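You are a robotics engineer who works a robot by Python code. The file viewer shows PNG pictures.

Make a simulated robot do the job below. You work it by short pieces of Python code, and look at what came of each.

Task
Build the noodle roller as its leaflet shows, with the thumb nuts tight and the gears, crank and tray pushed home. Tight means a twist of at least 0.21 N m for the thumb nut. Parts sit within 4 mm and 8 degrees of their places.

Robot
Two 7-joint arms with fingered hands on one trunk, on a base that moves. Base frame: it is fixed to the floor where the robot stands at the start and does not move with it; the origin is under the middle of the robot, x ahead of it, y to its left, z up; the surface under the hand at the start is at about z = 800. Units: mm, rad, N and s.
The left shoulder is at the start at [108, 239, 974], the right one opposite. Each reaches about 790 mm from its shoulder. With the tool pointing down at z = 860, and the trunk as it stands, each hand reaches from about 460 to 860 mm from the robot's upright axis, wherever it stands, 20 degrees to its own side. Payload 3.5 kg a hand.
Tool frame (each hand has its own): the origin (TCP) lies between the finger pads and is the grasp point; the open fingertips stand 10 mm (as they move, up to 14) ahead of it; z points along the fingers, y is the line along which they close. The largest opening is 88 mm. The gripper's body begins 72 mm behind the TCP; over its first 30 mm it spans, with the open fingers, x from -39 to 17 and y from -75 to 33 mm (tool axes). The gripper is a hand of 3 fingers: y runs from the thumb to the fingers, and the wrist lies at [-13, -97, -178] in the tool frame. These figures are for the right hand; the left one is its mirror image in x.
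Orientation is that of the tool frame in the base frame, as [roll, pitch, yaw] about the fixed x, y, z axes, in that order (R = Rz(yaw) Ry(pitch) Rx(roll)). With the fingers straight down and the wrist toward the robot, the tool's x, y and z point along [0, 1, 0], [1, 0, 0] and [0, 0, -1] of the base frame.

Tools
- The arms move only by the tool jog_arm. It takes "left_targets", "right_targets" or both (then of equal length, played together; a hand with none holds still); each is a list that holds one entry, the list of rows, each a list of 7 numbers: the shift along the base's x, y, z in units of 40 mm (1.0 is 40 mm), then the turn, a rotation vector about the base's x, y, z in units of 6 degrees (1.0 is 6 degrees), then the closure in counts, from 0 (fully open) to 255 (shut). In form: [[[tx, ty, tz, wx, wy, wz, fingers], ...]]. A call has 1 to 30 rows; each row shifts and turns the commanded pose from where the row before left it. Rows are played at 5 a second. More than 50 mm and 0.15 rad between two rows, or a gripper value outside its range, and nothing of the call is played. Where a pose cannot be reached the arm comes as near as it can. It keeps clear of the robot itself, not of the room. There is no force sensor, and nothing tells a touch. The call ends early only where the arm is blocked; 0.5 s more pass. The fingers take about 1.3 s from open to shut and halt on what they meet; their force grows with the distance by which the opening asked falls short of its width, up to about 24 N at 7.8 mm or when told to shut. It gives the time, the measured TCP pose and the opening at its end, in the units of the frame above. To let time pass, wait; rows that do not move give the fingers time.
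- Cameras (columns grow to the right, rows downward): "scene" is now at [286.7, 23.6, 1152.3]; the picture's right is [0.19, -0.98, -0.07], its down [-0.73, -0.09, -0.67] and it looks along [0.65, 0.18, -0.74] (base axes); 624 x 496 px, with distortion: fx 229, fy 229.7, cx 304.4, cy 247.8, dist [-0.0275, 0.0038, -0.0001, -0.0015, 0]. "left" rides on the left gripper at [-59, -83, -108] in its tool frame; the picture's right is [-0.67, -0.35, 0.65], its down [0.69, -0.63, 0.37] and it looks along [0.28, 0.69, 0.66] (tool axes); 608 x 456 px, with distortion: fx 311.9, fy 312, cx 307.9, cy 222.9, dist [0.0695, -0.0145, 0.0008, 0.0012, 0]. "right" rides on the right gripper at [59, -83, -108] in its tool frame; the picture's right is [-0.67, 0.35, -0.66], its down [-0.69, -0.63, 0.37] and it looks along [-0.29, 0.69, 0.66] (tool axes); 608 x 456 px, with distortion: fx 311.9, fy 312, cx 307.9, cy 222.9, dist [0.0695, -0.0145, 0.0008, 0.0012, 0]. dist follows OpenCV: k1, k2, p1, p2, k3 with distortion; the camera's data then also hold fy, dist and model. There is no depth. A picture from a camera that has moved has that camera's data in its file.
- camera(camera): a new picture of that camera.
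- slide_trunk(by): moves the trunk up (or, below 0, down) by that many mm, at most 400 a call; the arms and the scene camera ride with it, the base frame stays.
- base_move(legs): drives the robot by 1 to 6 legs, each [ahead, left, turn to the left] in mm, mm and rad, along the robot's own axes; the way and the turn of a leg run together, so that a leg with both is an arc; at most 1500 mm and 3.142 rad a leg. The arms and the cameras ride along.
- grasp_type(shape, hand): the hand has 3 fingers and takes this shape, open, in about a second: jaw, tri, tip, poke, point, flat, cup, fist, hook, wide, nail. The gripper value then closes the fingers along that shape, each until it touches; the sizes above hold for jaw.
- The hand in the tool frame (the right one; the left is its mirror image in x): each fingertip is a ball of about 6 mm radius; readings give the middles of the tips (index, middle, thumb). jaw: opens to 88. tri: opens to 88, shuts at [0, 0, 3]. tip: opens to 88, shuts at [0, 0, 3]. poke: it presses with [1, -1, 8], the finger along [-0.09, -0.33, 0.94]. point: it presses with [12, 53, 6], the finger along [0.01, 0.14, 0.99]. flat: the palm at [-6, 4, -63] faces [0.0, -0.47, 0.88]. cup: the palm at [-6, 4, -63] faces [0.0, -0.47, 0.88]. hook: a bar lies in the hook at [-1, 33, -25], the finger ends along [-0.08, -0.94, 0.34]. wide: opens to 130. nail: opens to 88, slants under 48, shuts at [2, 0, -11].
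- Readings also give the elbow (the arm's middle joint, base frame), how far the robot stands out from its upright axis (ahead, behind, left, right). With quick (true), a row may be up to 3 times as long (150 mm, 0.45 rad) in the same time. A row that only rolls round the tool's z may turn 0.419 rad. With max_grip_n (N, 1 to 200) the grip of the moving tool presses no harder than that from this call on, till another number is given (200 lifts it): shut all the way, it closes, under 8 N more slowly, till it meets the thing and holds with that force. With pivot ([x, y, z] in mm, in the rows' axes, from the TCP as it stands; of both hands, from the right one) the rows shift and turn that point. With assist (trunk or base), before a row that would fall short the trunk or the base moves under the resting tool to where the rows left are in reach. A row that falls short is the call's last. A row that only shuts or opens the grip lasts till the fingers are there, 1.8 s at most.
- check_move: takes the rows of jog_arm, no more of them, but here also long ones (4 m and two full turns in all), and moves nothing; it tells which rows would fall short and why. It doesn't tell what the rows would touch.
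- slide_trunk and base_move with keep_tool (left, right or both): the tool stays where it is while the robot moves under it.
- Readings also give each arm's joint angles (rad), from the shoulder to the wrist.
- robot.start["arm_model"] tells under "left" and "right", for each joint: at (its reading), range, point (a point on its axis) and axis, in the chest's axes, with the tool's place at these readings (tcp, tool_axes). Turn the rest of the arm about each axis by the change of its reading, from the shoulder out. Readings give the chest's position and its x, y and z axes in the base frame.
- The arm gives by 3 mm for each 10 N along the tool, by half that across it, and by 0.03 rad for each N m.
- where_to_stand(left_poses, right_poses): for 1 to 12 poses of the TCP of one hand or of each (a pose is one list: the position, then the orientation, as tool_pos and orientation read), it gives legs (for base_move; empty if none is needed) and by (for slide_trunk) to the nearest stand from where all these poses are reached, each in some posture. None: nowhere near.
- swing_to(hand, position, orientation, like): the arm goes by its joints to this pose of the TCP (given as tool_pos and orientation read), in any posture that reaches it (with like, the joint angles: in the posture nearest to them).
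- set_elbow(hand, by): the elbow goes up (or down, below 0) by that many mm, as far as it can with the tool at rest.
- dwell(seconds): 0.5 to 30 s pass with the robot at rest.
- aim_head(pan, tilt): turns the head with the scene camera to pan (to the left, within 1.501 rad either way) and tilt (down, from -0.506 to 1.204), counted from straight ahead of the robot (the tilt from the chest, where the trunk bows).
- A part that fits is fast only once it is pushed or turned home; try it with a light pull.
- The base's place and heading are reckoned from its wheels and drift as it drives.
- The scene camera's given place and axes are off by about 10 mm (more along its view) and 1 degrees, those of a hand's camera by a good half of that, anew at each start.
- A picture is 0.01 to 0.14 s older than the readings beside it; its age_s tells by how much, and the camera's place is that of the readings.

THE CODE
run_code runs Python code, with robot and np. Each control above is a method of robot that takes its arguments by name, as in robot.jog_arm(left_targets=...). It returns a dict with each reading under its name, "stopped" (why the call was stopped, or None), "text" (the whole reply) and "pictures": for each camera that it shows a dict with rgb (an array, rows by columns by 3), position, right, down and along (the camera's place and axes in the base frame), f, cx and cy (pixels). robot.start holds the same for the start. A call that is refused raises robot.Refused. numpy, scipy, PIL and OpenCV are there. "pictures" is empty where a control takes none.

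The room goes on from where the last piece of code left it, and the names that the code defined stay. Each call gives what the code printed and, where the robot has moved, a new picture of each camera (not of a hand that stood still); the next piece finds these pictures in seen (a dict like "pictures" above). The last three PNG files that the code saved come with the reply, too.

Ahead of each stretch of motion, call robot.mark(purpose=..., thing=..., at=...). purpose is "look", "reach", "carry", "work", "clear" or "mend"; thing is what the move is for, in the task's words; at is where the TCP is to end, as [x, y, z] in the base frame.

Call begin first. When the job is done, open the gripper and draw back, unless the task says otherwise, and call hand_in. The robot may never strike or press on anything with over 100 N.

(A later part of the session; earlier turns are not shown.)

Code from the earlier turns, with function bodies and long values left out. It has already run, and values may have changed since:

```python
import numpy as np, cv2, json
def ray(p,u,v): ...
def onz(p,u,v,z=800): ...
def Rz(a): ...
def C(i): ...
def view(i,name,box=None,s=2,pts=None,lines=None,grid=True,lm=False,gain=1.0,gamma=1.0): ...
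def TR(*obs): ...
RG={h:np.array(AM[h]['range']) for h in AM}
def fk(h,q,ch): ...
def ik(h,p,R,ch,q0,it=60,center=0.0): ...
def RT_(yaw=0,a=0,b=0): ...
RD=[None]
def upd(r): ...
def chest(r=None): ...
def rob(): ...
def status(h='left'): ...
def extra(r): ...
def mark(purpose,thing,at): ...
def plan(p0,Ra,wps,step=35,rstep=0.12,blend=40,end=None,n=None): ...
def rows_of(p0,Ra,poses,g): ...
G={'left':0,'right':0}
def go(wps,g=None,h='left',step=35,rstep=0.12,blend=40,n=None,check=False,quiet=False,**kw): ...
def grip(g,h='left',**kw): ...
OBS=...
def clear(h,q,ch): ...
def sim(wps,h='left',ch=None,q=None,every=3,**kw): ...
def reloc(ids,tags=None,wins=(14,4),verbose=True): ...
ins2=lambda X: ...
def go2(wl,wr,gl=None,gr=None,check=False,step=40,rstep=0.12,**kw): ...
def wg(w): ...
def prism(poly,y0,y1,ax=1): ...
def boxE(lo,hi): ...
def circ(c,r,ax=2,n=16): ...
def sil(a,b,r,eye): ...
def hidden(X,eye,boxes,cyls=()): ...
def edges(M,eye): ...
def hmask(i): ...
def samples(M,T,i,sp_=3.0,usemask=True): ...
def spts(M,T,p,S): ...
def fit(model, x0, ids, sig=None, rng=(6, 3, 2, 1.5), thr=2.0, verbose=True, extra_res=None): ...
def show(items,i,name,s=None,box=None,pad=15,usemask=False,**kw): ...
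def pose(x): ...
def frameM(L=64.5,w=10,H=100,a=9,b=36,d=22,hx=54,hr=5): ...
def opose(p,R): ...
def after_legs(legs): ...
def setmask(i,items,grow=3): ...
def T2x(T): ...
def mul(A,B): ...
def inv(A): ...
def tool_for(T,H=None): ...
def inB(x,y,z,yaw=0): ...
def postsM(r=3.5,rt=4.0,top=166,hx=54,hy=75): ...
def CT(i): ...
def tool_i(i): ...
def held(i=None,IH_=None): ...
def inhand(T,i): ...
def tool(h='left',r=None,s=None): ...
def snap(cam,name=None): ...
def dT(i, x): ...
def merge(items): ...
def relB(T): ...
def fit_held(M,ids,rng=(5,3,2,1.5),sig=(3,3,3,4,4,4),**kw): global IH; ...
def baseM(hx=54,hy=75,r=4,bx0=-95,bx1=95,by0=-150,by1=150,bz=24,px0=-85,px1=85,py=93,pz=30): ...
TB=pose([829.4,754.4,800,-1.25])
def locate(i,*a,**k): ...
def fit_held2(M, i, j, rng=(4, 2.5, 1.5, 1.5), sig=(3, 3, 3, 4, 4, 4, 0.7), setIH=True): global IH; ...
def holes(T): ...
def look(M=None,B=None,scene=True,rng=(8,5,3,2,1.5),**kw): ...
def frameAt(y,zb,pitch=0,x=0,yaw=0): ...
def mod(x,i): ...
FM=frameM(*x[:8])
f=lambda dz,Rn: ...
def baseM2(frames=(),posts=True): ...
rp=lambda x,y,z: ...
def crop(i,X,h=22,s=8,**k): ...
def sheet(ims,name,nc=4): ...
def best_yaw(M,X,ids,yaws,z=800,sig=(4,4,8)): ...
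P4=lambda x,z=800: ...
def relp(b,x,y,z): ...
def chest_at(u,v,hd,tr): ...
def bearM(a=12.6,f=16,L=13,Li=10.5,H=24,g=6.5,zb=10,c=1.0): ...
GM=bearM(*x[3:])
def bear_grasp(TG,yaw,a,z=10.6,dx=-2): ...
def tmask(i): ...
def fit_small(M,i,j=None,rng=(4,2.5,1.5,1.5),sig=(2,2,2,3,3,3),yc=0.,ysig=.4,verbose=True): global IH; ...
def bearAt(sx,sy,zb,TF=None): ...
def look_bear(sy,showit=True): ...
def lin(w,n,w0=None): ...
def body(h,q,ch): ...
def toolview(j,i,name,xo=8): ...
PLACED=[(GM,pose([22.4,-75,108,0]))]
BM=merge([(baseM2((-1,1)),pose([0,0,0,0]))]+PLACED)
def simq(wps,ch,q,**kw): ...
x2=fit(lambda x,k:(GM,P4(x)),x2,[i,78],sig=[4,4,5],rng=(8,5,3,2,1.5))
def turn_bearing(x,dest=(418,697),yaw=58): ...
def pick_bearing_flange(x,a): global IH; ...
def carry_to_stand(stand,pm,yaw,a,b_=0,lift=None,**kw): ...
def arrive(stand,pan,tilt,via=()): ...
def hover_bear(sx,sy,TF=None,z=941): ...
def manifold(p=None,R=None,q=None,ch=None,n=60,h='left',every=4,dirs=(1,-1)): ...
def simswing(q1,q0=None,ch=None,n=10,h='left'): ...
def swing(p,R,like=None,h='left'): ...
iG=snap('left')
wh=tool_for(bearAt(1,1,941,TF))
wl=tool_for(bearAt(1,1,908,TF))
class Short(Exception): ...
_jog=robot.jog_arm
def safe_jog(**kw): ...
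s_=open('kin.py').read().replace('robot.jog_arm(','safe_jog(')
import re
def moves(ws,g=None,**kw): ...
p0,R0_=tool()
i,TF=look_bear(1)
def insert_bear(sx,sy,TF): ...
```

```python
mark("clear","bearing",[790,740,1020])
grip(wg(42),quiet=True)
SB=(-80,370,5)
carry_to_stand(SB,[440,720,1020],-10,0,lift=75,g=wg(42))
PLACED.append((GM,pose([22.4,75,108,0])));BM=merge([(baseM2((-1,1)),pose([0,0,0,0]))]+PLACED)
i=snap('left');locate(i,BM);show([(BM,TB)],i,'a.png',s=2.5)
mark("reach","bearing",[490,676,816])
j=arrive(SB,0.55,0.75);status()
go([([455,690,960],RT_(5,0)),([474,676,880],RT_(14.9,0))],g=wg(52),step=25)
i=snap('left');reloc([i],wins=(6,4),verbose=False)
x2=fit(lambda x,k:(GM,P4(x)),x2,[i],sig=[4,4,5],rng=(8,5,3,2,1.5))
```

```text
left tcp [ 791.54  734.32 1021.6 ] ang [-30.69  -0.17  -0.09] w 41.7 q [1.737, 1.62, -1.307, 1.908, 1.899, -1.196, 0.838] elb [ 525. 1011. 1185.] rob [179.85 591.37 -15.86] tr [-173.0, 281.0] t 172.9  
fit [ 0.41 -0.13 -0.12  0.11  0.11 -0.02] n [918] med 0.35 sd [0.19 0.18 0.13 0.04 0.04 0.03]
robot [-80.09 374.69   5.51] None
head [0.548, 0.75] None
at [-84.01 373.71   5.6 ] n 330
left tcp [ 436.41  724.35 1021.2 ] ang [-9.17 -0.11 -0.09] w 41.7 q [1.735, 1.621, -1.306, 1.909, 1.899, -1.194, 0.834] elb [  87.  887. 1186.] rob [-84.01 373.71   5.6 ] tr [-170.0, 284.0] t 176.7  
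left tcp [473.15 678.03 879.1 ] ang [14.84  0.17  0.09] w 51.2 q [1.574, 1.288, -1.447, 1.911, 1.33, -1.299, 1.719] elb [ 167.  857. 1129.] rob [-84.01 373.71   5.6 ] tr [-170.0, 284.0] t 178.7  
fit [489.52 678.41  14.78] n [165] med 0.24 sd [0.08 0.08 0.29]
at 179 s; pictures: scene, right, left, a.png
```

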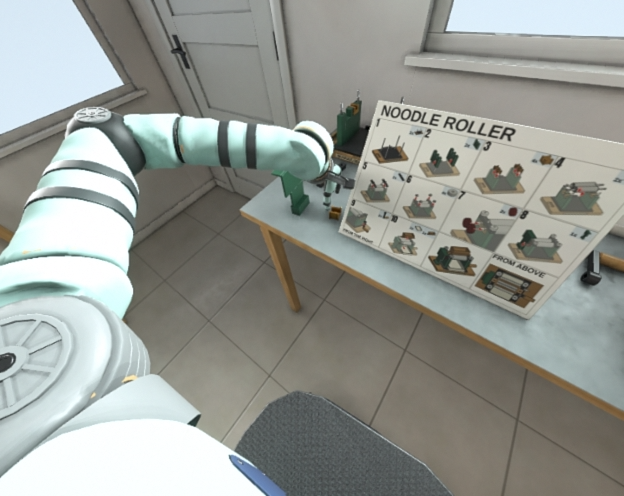

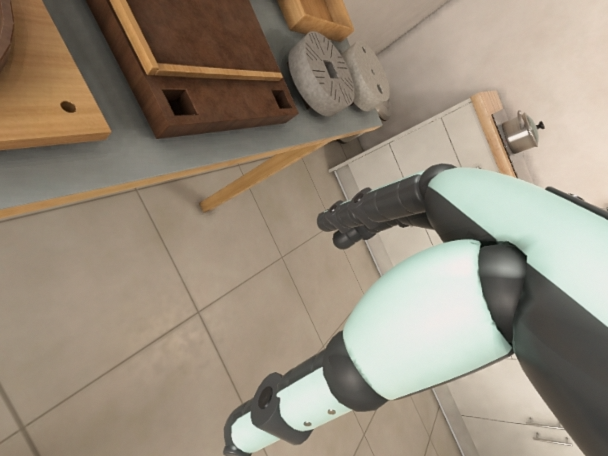

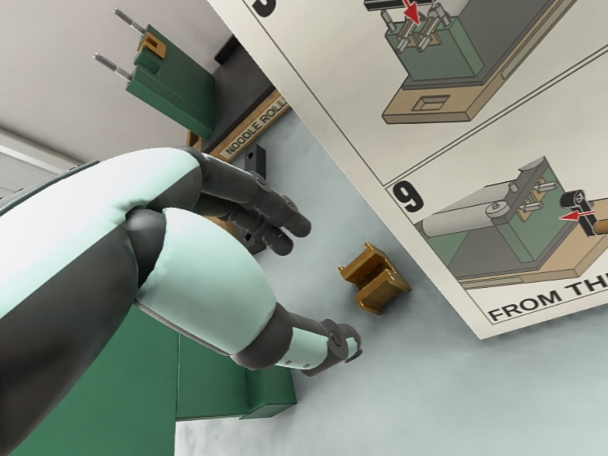

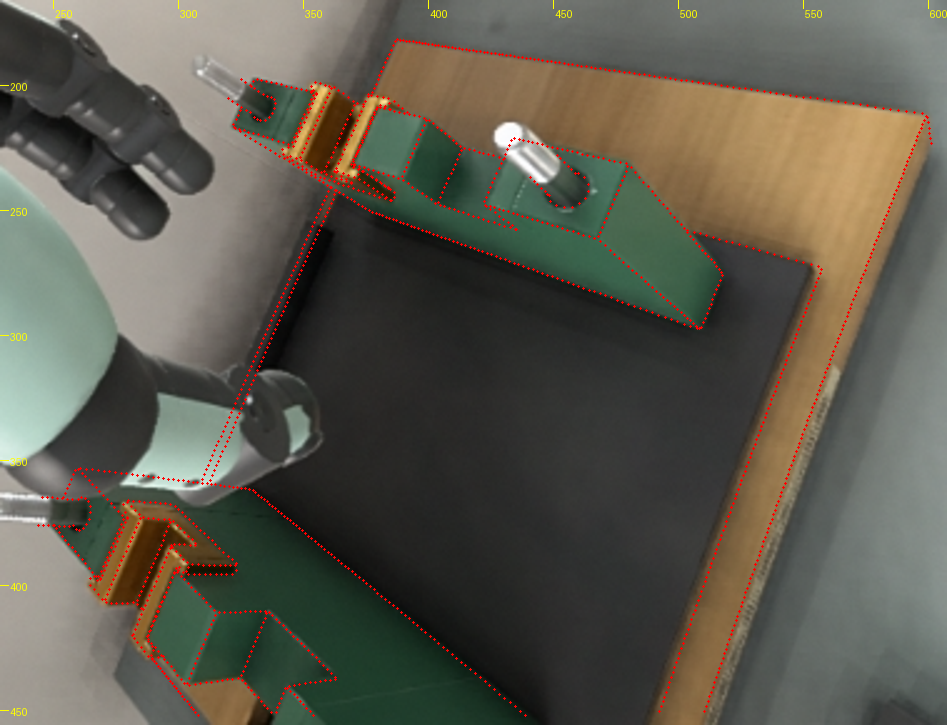

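```python
x=turn_bearing(x2)
i=pick_bearing_flange(x,0)
```

```text
left tcp [490.89 676.92 816.7 ] ang [14.84  0.17 -0.03] w 51.2 q [1.468, 1.166, -1.484, 1.777, 1.161, -1.194, 1.733] elb [ 191.  844. 1095.] rob [-84.   373.65   5.61] tr [-170.0, 284.0] t 180.2  
left tcp [490.85 676.72 816.7 ] ang [14.84  0.17 -0.03] w 21.3 q [1.466, 1.166, -1.484, 1.777, 1.161, -1.194, 1.733] elb [ 191.  844. 1095.] rob [-84.   373.65   5.61] tr [-170.0, 284.0] t 181.9  
[[-4.0, 14.0, 2.8], [9.7, 14.9, 3.1], [0.7, -19.2, 2.3]]
left tcp [421.09 694.49 818.  ] ang [58.05  0.17 -0.26] w 18.8 q [1.567, 1.148, -1.599, 1.955, 1.52, -1.862, 2.782] elb [ 200.  834. 1106.] rob [-84.   373.65   5.61] tr [-170.0, 284.0] t 183.9  
fit [415.82 693.74  59.12] n [107] med 0.20 sd [0.06 0.11 0.25]
left tcp [415.31 694.14 810.7 ] ang [-30.88  -0.23   0.03] w 57.0 q [1.484, 1.454, -1.66, 1.897, 1.524, -0.496, 0.375] elb [ 121.  885. 1128.] rob [-84.   373.65   5.61] tr [-170.0, 284.0] t 188.6  
fit [1.3  0.15 1.26 0.1  0.07 0.02] n [92] med 0.23 sd [0.23 0.42 0.58 0.34 0.19 0.19]
held at [416.35 694.94 801.26  59.22   0.07   0.02] in base [-411.65  -68.46  801.26   60.47    0.07    0.02]
[ 1.55 -0.53  9.23] [416.08 693.38 810.5 ]
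at 189 s; pictures: scene, left, a.png
```

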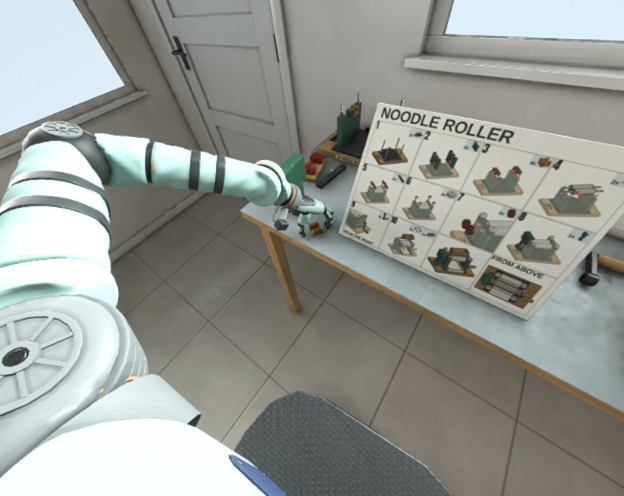

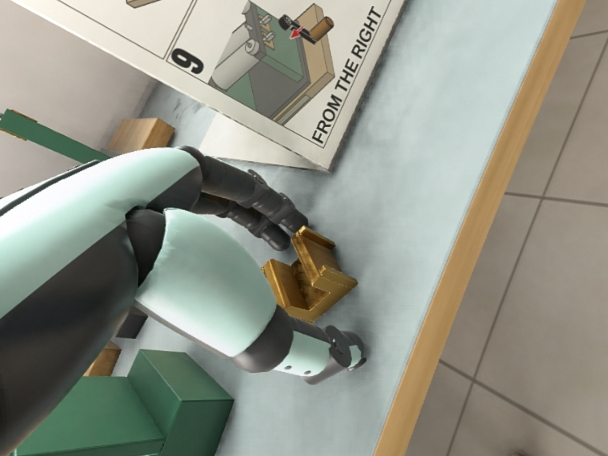

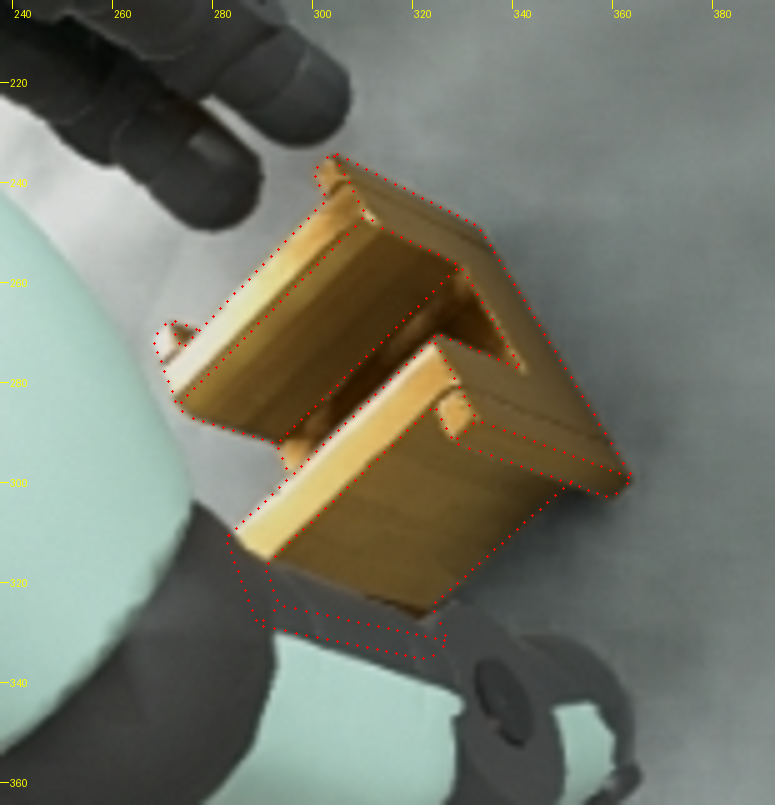

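```python
grip(255,max_grip_n=8);print(RD[0]['left_fingertips'])
mark("carry","bearing",[808,829,919])
SC_=(182,592,-16)
p,R=tool();b=rob();loc=Rz(np.radians(16))@(np.array([790,815,1003.])-[182,592,0])
wps=[(p+[0,0,150],R),(relp(b,*loc),RT_(-88+16+b[2],3))];print(wps[1][0])
q=simq(wps,chest(),np.array(RD[0]['left_joint angles']));go(wps,check=True,blend=60)
manifold(every=3,dirs=(-1,),n=18)
```

```text
left tcp [415.09 694.08 810.8 ] ang [-30.82  -0.4    0.21] w 21.1 q [1.484, 1.454, -1.658, 1.897, 1.524, -0.497, 0.377] elb [ 121.  885. 1128.] rob [-84.   373.65   5.61] tr [-170.0, 284.0] t 190.8  
[[-5.5, 15.9, 3.8], [10.1, 15.7, 2.7], [-0.1, -18.4, 3.1]]
[ 399.16  804.88 1003.  ]
  err 0.0 margins [1.41 0.91 0.97 0.56 0.15 1.26 2.39] {'leaf': 51, 'wall': 523, 'sill': 489, 'table': 64, 'guard': 25} end [ 1.23  1.58 -0.83  1.46  2.71 -1.6  -0.61] elb [  79.  899. 1138.]
11 rows
  > every row is in reach
  > left fingertips at the last pose, as now bent (base frame): [[231.0, 857.0, 998.0], [244.0, 866.0, 1000.0], [215.0, 889.0, 999.0]]
dir -1
   [ 1.28  1.45 -1.39  1.9   1.54 -0.61  0.37] [ 116.  888. 1114.] m 0.62 25
   [ 1.07  1.42 -1.12  1.89  1.54 -0.74  0.36] [ 106.  893. 1088.] m 0.62 25
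   [ 0.88  1.35 -0.86  1.88  1.54 -0.88  0.35] [  97.  894. 1057.] m 0.63 25
   [ 0.72  1.24 -0.61  1.88  1.54 -1.05  0.35] [  88.  891. 1021.] m 0.64 25
   [ 0.61  1.09 -0.39  1.87  1.53 -1.26  0.34] [ 81. 879. 978.] m 0.64 25
   [ 0.54  0.91 -0.19  1.86  1.51 -1.48  0.32] [ 77. 856. 931.] m 0.65 25
at 191 s; pictures: scene, left
```

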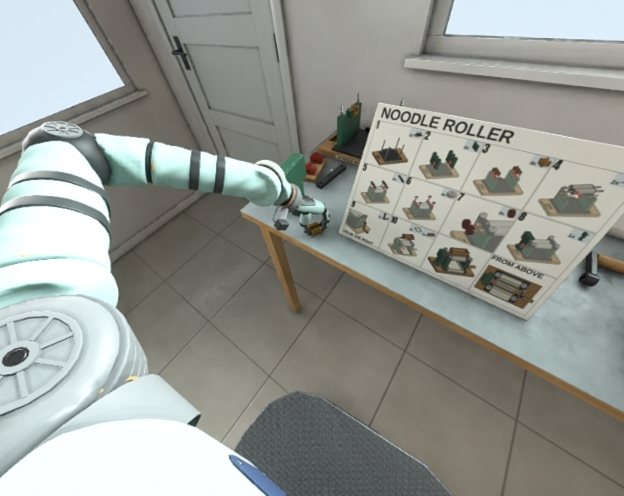

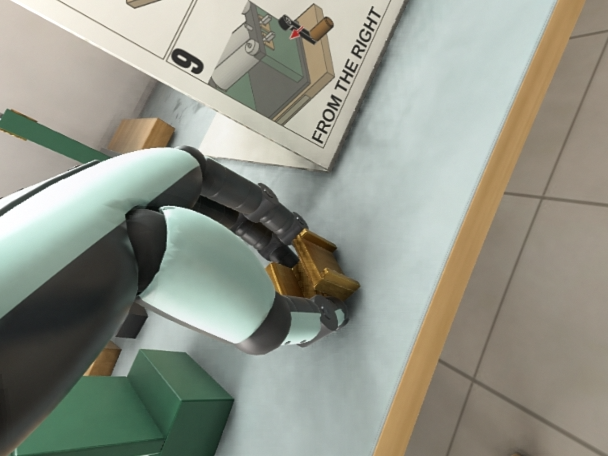

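```python
r=upd(robot.set_elbow(hand='left',by=-100));status()
go(wps,blend=50,rstep=.14)
i=snap('left');fit_small(GM,i,rng=(8,5,3,2,1.5));print(RD[0]['left_fingertips'])
j=arrive(SC_,0.45,0.55)
i,TF=hover_bear(-1,1)
```

```text
left tcp [414.86 694.44 810.7 ] ang [-30.82  -0.52   0.21] w 21.9 q [0.824, 1.326, -0.763, 1.892, 1.552, -0.946, 0.358] elb [  88.  893. 1029.] rob [-84.   373.65   5.61] tr [-170.0, 284.0] t 192.1  
left tcp [ 400.45  802.94 1003.2 ] ang [-66.57   3.09  -0.21] w 21.9 q [1.065, 1.511, -0.534, 1.466, 2.641, -1.73, -0.476] elb [  83.  901. 1108.] rob [-84.   373.65   5.61] tr [-170.0, 284.0] t 195.2  
fit [-0.37  1.82 -0.53  0.29  1.81 -0.61] n [145] med 0.29 sd [0.15 0.27 0.34 0.28 0.29 0.34]
IH [ 1.18 -2.36  9.77] ymid -2.28 in base [-429.53   42.74  993.39   25.02   -1.59   -0.92]
[[-4.7, 15.8, 2.4], [10.1, 15.7, 2.7], [-0.2, -20.3, 3.6]]
robot [187.53 588.83 -15.65] None
head [0.45, 0.55] None
at [188.91 591.97 -15.55] n 298
left tcp [807.61 827.61 950.6 ] ang [-91.46   1.66   0.49] w 22.0 q [1.025, 1.403, -0.553, 1.354, 2.604, -1.772, -0.6] elb [ 546. 1012. 1079.] rob [189.01 591.95 -15.55] tr [-169.0, 285.0] t 200.6  
fit [ -0.13  74.95 132.28   0.71   0.07   0.08] n [337] med 0.15 sd [0.07 0.09 0.15 0.06 0.06 0.05]
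fit [ 0.07 -0.49 -0.87  1.13 -1.41  0.8 ] n [137] med 0.30 sd [0.17 0.28 0.35 0.23 0.37 0.34]
IH [ 1.23 -1.85 10.63] ymid -1.42 in base [-22.14  74.   938.48   1.21  -1.45   0.6 ]
in frame [-22.03  -0.67   6.18   0.5   -1.51   0.52]
at 201 s; pictures: scene, right, left, a.png
```

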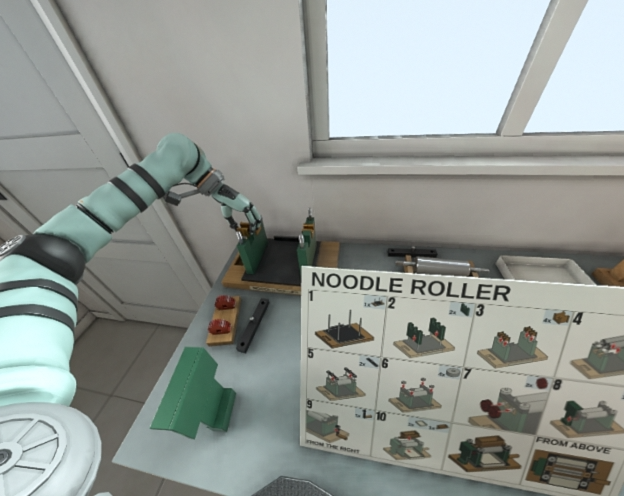

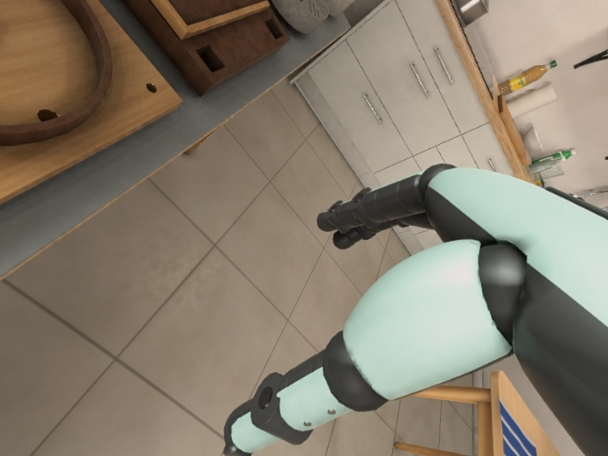

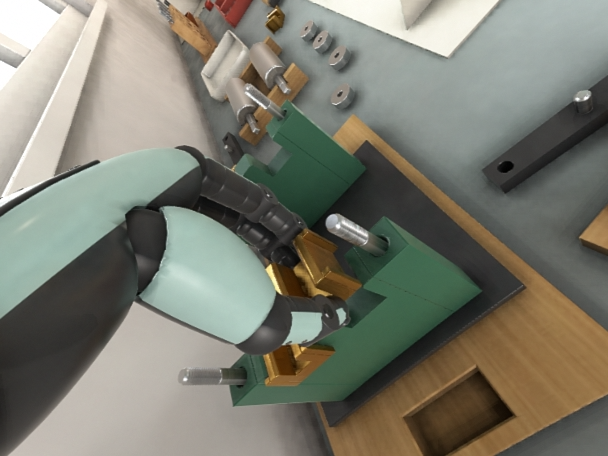

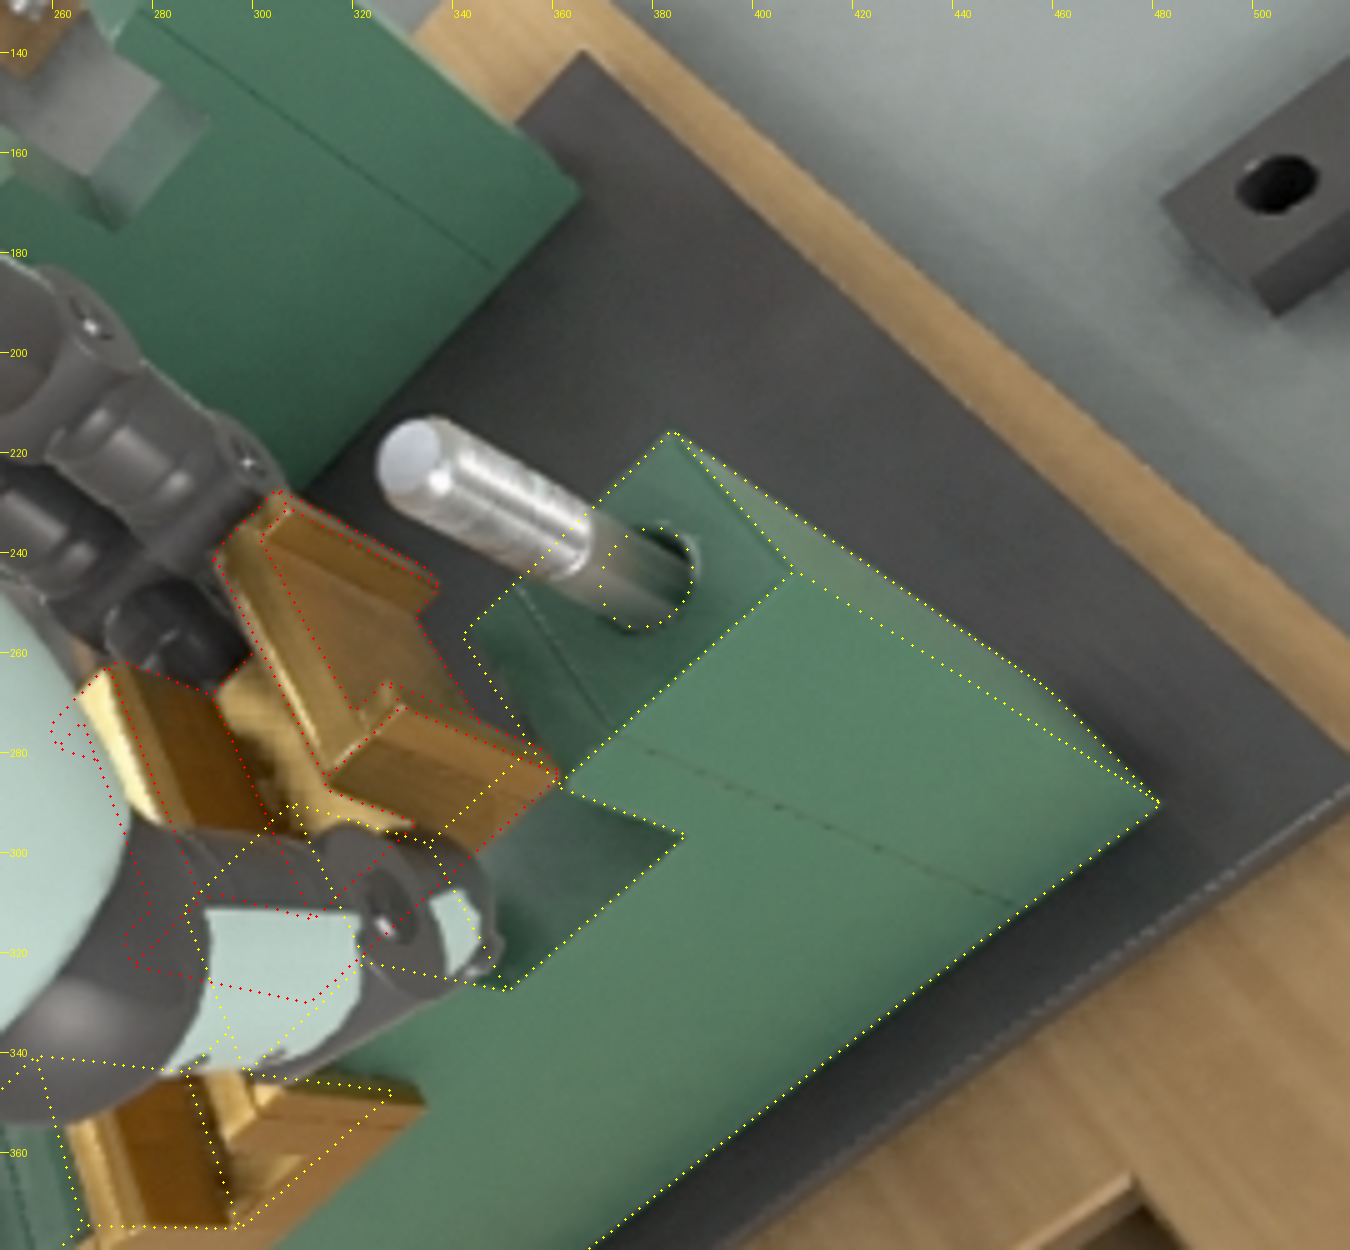

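```python
def insert_bear(sx,sy,TF):
    w1=tool_for(bearAt(sx,sy,934.5,TF));w2=tool_for(bearAt(sx,sy,927.5,TF));moves(lin(w1,2)+lin(w2,3,w1))
    i,TF=look_bear(sy,False);e=T2x(mul(inv(TF),held(i)))
    if e[2]<-2.5:
        w=tool_for(bearAt(sx,sy,908.3,TF));moves(lin(w,4));print('aim',w[0]);status();return True
    show([(GM,held(i)),(FM,TF)],i,'a.png',box=(250,130,520,380),s=5,gamma=.75);return False
ok=insert_bear(-1,1,TF)
```

```text
fit [ -0.36  74.94 132.21   0.72   0.    -0.03] n [329] med 0.14 sd [0.06 0.09 0.14 0.06 0.06 0.05]
fit [ 0.13 -0.06  0.23 -0.38  0.07  0.37] n [137] med 0.27 sd [0.17 0.31 0.35 0.23 0.38 0.37]
IH [ 1.36 -1.8  10.41] ymid -1.42 in base [-22.58  74.65 929.66   0.28   0.15   0.65]
in frame [-22.23  -0.01  -2.55  -0.45   0.14   0.67]
aim [806.94 827.85 919.13]
left tcp [808.26 827.78 919.4 ] ang [-91.97   0.11  -0.26] w 23.0 q [0.979, 1.363, -0.555, 1.321, 2.59, -1.756, -0.651] elb [ 551. 1011. 1068.] rob [189.01 591.95 -15.55] tr [-169.0, 285.0] t 202.9
at 203 s; pictures: scene, left
```

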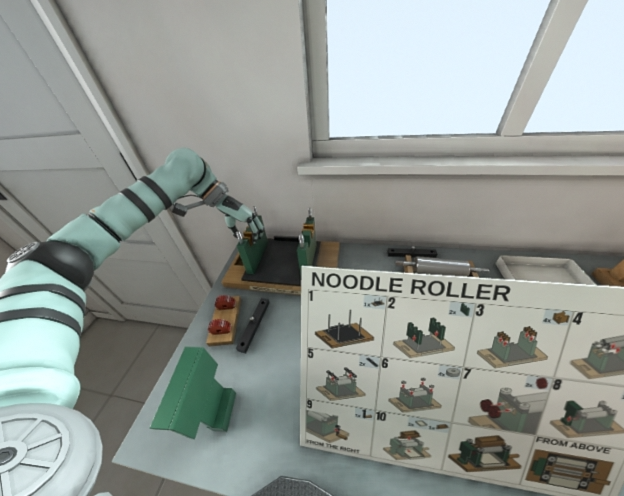

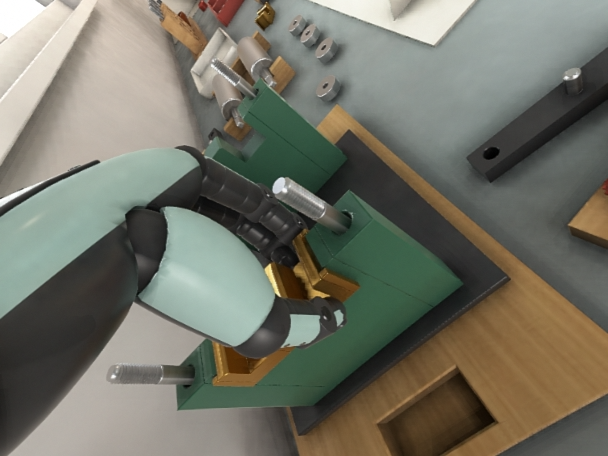

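```python
iS=snap('left')
view(75,'a.png',(240,0,470,240),5);view(70,'b.png',(220,0,480,220),5);view(54,'c.png',(280,0,560,180),4.5)
```

```text
at 203 s; pictures: a.png, b.png, c.png
```

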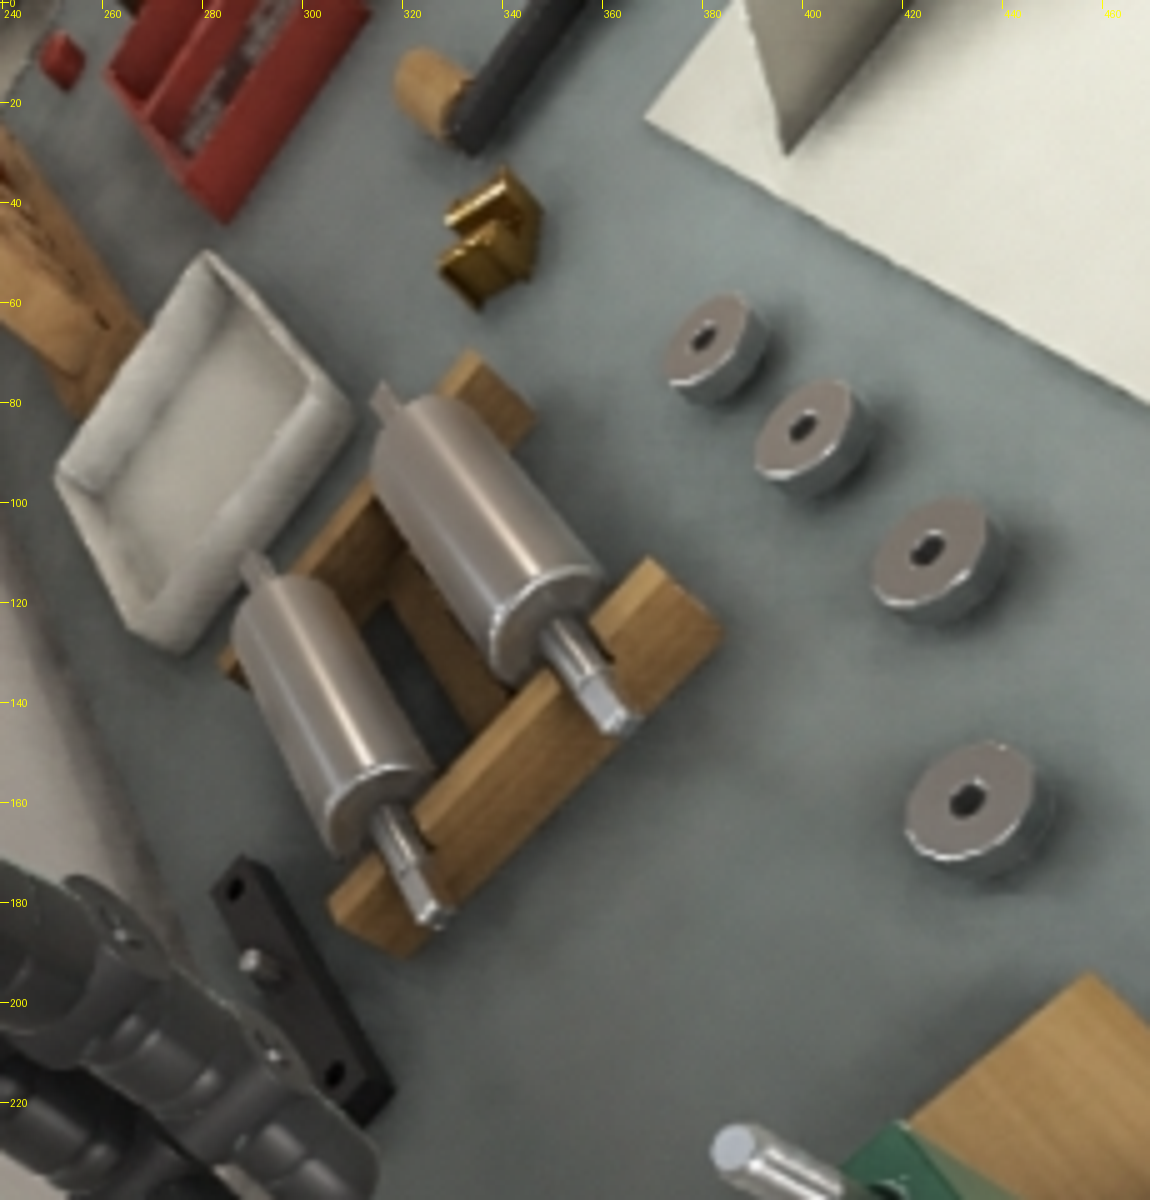

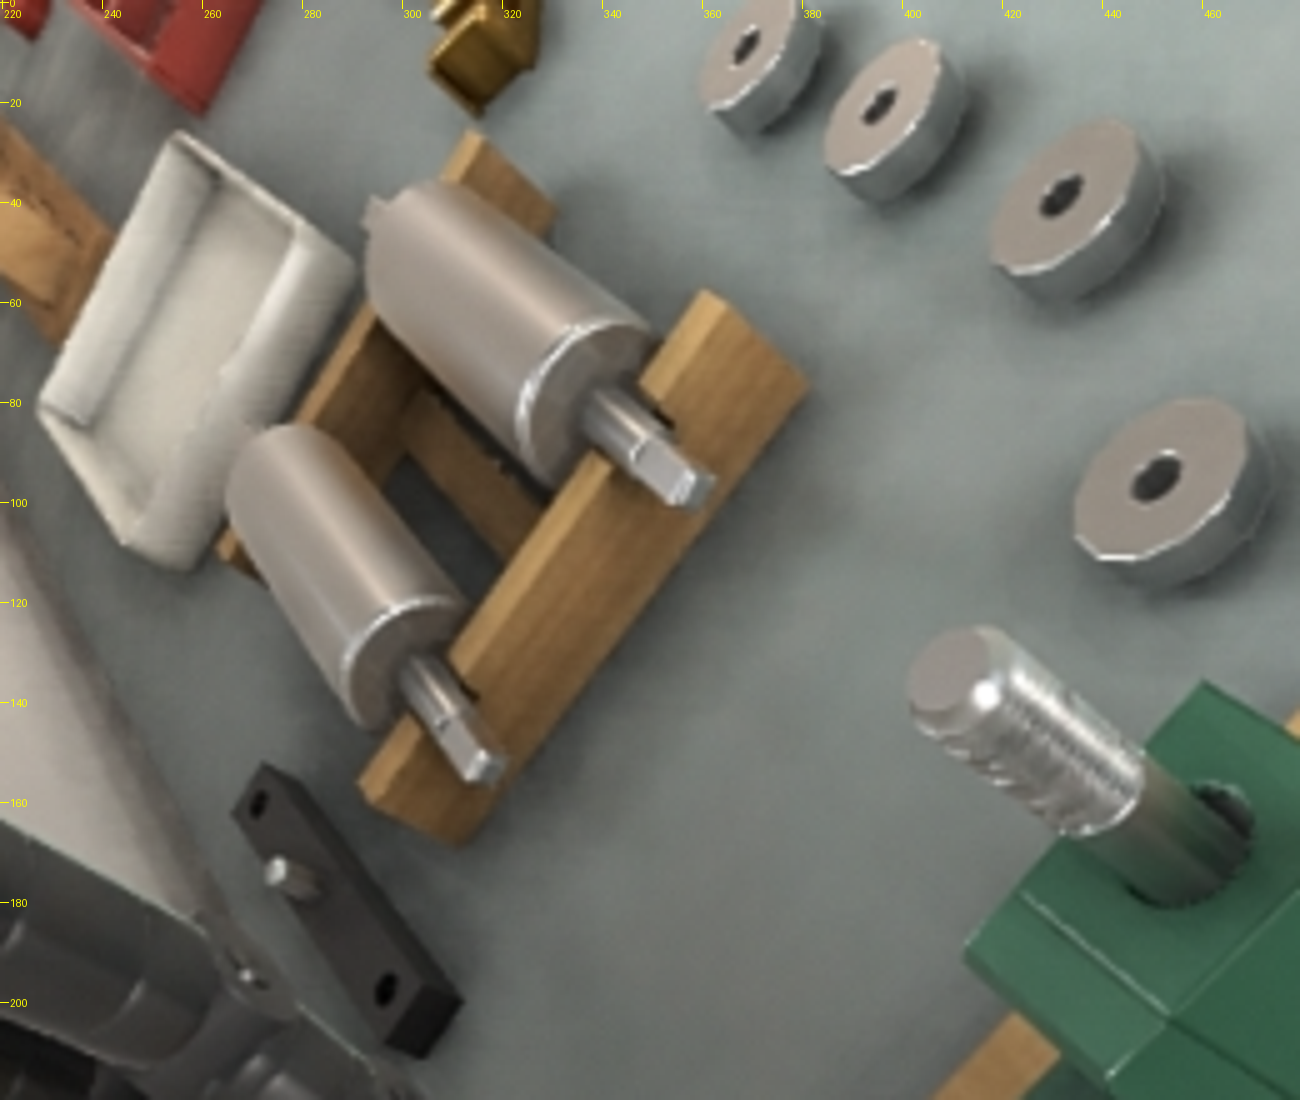

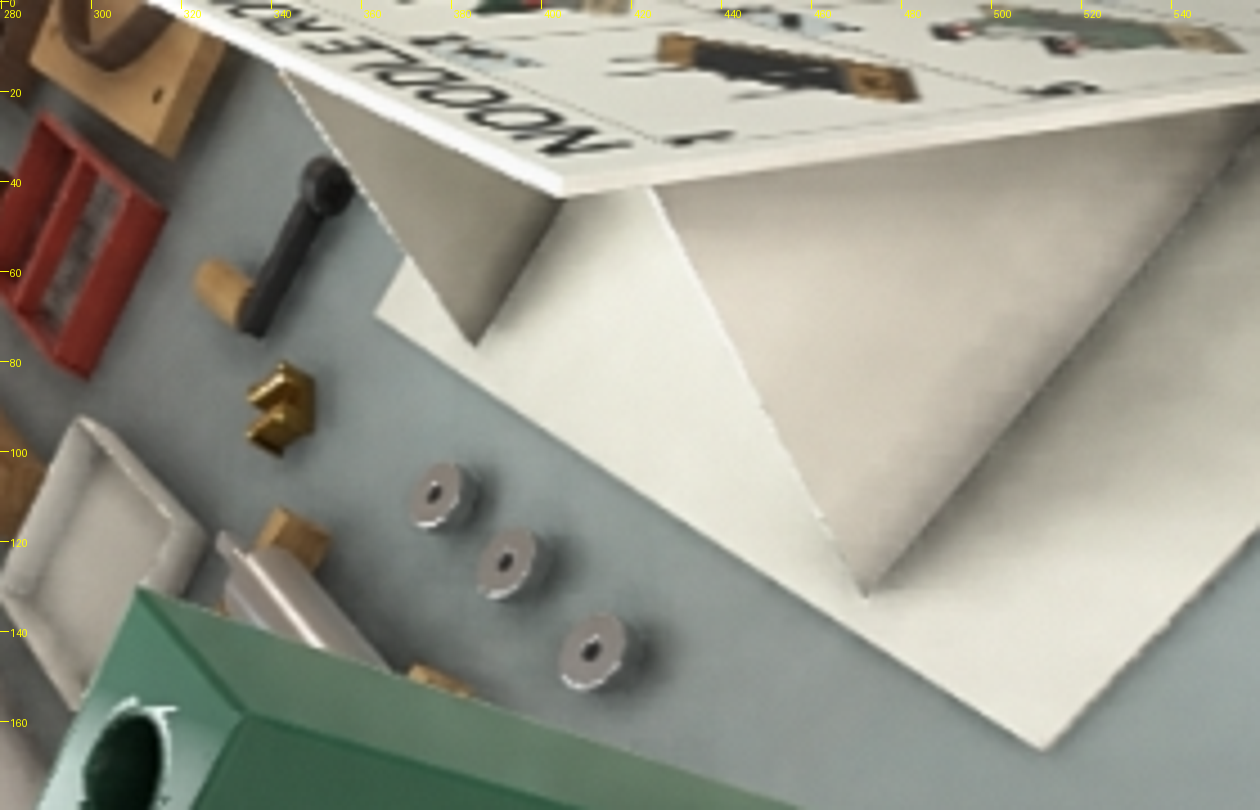

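```python
print('ribs',onz(C(54),385,76,802),onz(C(54),472,132,802),'foot',onz(C(54),363,69,802),onz(C(54),511,166,802))
def planeY(p,u,v,y):
    d=ray(p,u,v);o=p['position'];return o+d*(y-o[1])/d[1]
print(planeY(C(54),424,41,530),planeY(C(54),342,15,320))
for n,o in dict(nut1=[(75,433,159.5),(70,450.5,95.5),(8,581.5,56.5)],nut2=[(75,425,109),(70,431.5,38.5),(54,411,144),(11,7,256)],nut3=[(75,400,85),(70,395.3,20.7),(54,392.2,124.4),(12,233.2,378.4)],nut4=[(75,380.2,67.3),(70,368.8,8.7),(54,376.3,109.5),(12,246.6,367.2)],strapH1=[(75,306.5,214.5),(70,296.5,197.5),(66,483,111)],strapH2=[(75,286.5,177.3),(70,271.3,160)],pin=[(75,290,192),(70,275,174)],rF=[(75,363.5,143.7),(70,357.5,97.5),(9,250.5,274.5)],rB=[(75,325.5,182.5),(70,316.5,152.7),(9,267,253.5)],rFr=[(9,311.5,336),(0,197,206.5)],rBr=[(9,322.5,310.5),(0,206,188.5)]).items(): print(n,*TR(*o))
```

```text
ribs [618.89 296.14 802.  ] [622.56 551.74 802.  ] foot [629.91 212.99 802.  ] [633.19 634.69 802.  ]
[568.22 530.   958.83] [578.78 320.   962.6 ]
nut1 [723.83 542.44 811.08] [array([0. , 0.1]), array([0.8, 0.1]), array([ 0.2, -0.5])]
nut2 [687.94 476.12 813.52] [array([-1.1,  0.2]), array([-0.5,  0.1]), array([-0.7,  0.7]), array([-0.6,  0.7])]
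nut3 [681.65 408.62 814.19] [array([-0.3, -0.3]), array([ 0.5, -0.5]), array([-0.5,  0.7]), array([0.2, 0.3])]
nut4 [678.02 345.42 814.59] [array([-0.2, -0.4]), array([ 0.2, -0.3]), array([-0.3,  0.7]), array([0.2, 0.3])]
strapH1 [907.59 448.61 814.24] [array([-0.2,  0.2]), array([ 0.9, -0.6]), array([-0.8, -1.7])]
strapH2 [911.29 338.25 813.36] [array([-0.3,  0.1]), array([ 0.3, -0.1])]
pin [909.12 395.92 829.14] [array([-0.5,  0.2]), array([ 0.6, -0.3])]
rF [768.83 452.22 829.68] [array([-0.9,  0.3]), array([-0.6, -0.2]), array([-0.8,  0.3])]
rB [846.29 444.53 827.13] [array([-0.3, -0.2]), array([-0.7,  0.4]), array([-0.5,  0.2])]
rFr [757.23 233.19 827.37] [array([-0.6,  0.3]), array([ 0.2, -0.6])]
rBr [833.49 231.18 829.94] [array([-0.5,  0.2]), array([ 0.2, -0.6])]
at 203 s; pictures: none, as the robot has not moved
```

```python
def d_rib(X):
    o=[]
    for v in(296,552):
        q=X[:,[0,2]];a=np.array([623,802.]);b=np.array([560,1005.]);n=np.array([203,63.]);n/=np.linalg.norm(n)
        d=np.maximum(0,(q-a)@n);d=np.where(X[:,2]>1005,np.maximum(d,X[:,2]-1005),d);d=np.where((X[:,0]-438)*265<(X[:,2]-802)*155,999,d);o.append(np.hypot(d,X[:,1]-v))
    return np.minimum(*o)
OBS['rib']=d_rib
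def branch(p,R,ch,q0,n=40,step=.15):
    q,e=ik('left',np.array(p,float),R,ch,np.array(q0,float),it=80);out=[];lo,hi=RG['left'].T
    if e>.5: return out
    for s in(1,-1):
        qq=q.copy();prev=None
        for k in range(n):
            t,Rt,P,A=fk('left',qq,ch);J=np.vstack([np.cross(A,t-P).T/300,A.T]);nv=np.linalg.svd(J)[2][-1];nv=nv*(np.sign(nv@prev) if prev is not None else s);prev=nv
            out.append((qq,P[3],np.minimum(qq-lo,hi-qq).min(),min(v for k_,v in clear('left',qq,ch).items() if k_!='table')))
            qn,e=ik('left',np.array(p,float),R,ch,qq+step*nv,it=10)
            if np.linalg.norm(qn-qq)<0.04 or e>.5:break
            qq=qn
    return out
def search(p,R,stands,q0=(1.5,1.4,-1.3,1.6,1.8,-1.2,0.6),n=14):
    res=[]
    for s in stands:
        o=[a for a in branch(p,R,chest_at(*s),q0,n) if a[2]>.2]
        if o: a=max(o,key=lambda a:min(a[3],60)+20*min(a[2],.6));good=[b[1][2] for b in o if b[3]>25];res.append((min(a[3],60)+20*min(a[2],.6),s,a,(round(min(good)),round(max(good))) if good else None))
    res.sort(key=lambda a:-a[0])
    for sc,s,a,g in res[:8]: print(s,a[0],a[1].round(),'m %.2f'%a[2],'clr',a[3],'elbow z ok',g)
import itertools,time
t0=time.time()
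search([691.5,196.5,811],RT_(-42,-18),[(185,v,hd,tr) for v in(0,130,260) for hd in(-30,-55) for tr in(-290,-375)])
print(time.time()-t0)
```

```text
(185, 260, -55, -290) [ 0.57  1.62 -1.46  2.07 -0.22 -0.52  2.54] [ 685.  479. 1209.] m 0.45 clr 39 elbow z ok (1169, 1224)
(185, 260, -55, -375) [ 0.32  1.3  -1.27  1.72 -0.26 -0.42  2.38] [ 659.  487. 1204.] m 0.62 clr 30 elbow z ok (1198, 1224)
(185, 0, -55, -290) [ 0.39  1.83 -1.99  1.81  1.16  0.97  0.23] [ 656.  262. 1259.] m 0.58 clr 30 elbow z ok (1257, 1261)
(185, 260, -30, -290) [ 1.34  1.07 -2.01  1.78  0.07 -0.39  2.32] [ 648.  496. 1196.] m 0.56 clr 25 elbow z ok (1202, 1213)
(185, 260, -30, -375) [ 1.04  0.84 -1.89  1.39 -0.19 -0.24  2.41] [ 614.  480. 1203.] m 0.60 clr 10 elbow z ok None
(185, 130, -30, -290) [ 1.09  1.42 -1.87  1.87 -0.41 -0.19  2.43] [ 604.  473. 1206.] m 0.57 clr 6 elbow z ok None
(185, 130, -55, -290) [-0.77  1.55 -0.22  1.99 -0.88 -0.21  2.77] [ 610.  456. 1218.] m 0.23 clr 11 elbow z ok None
(185, 0, -30, -375) [ 1.03  1.21 -2.36  1.41  1.2   0.65  0.5 ] [ 597.  324. 1255.] m 0.21 clr 8 elbow z ok None
1.0765464305877686
at 203 s; pictures: none, as the robot has not moved
```

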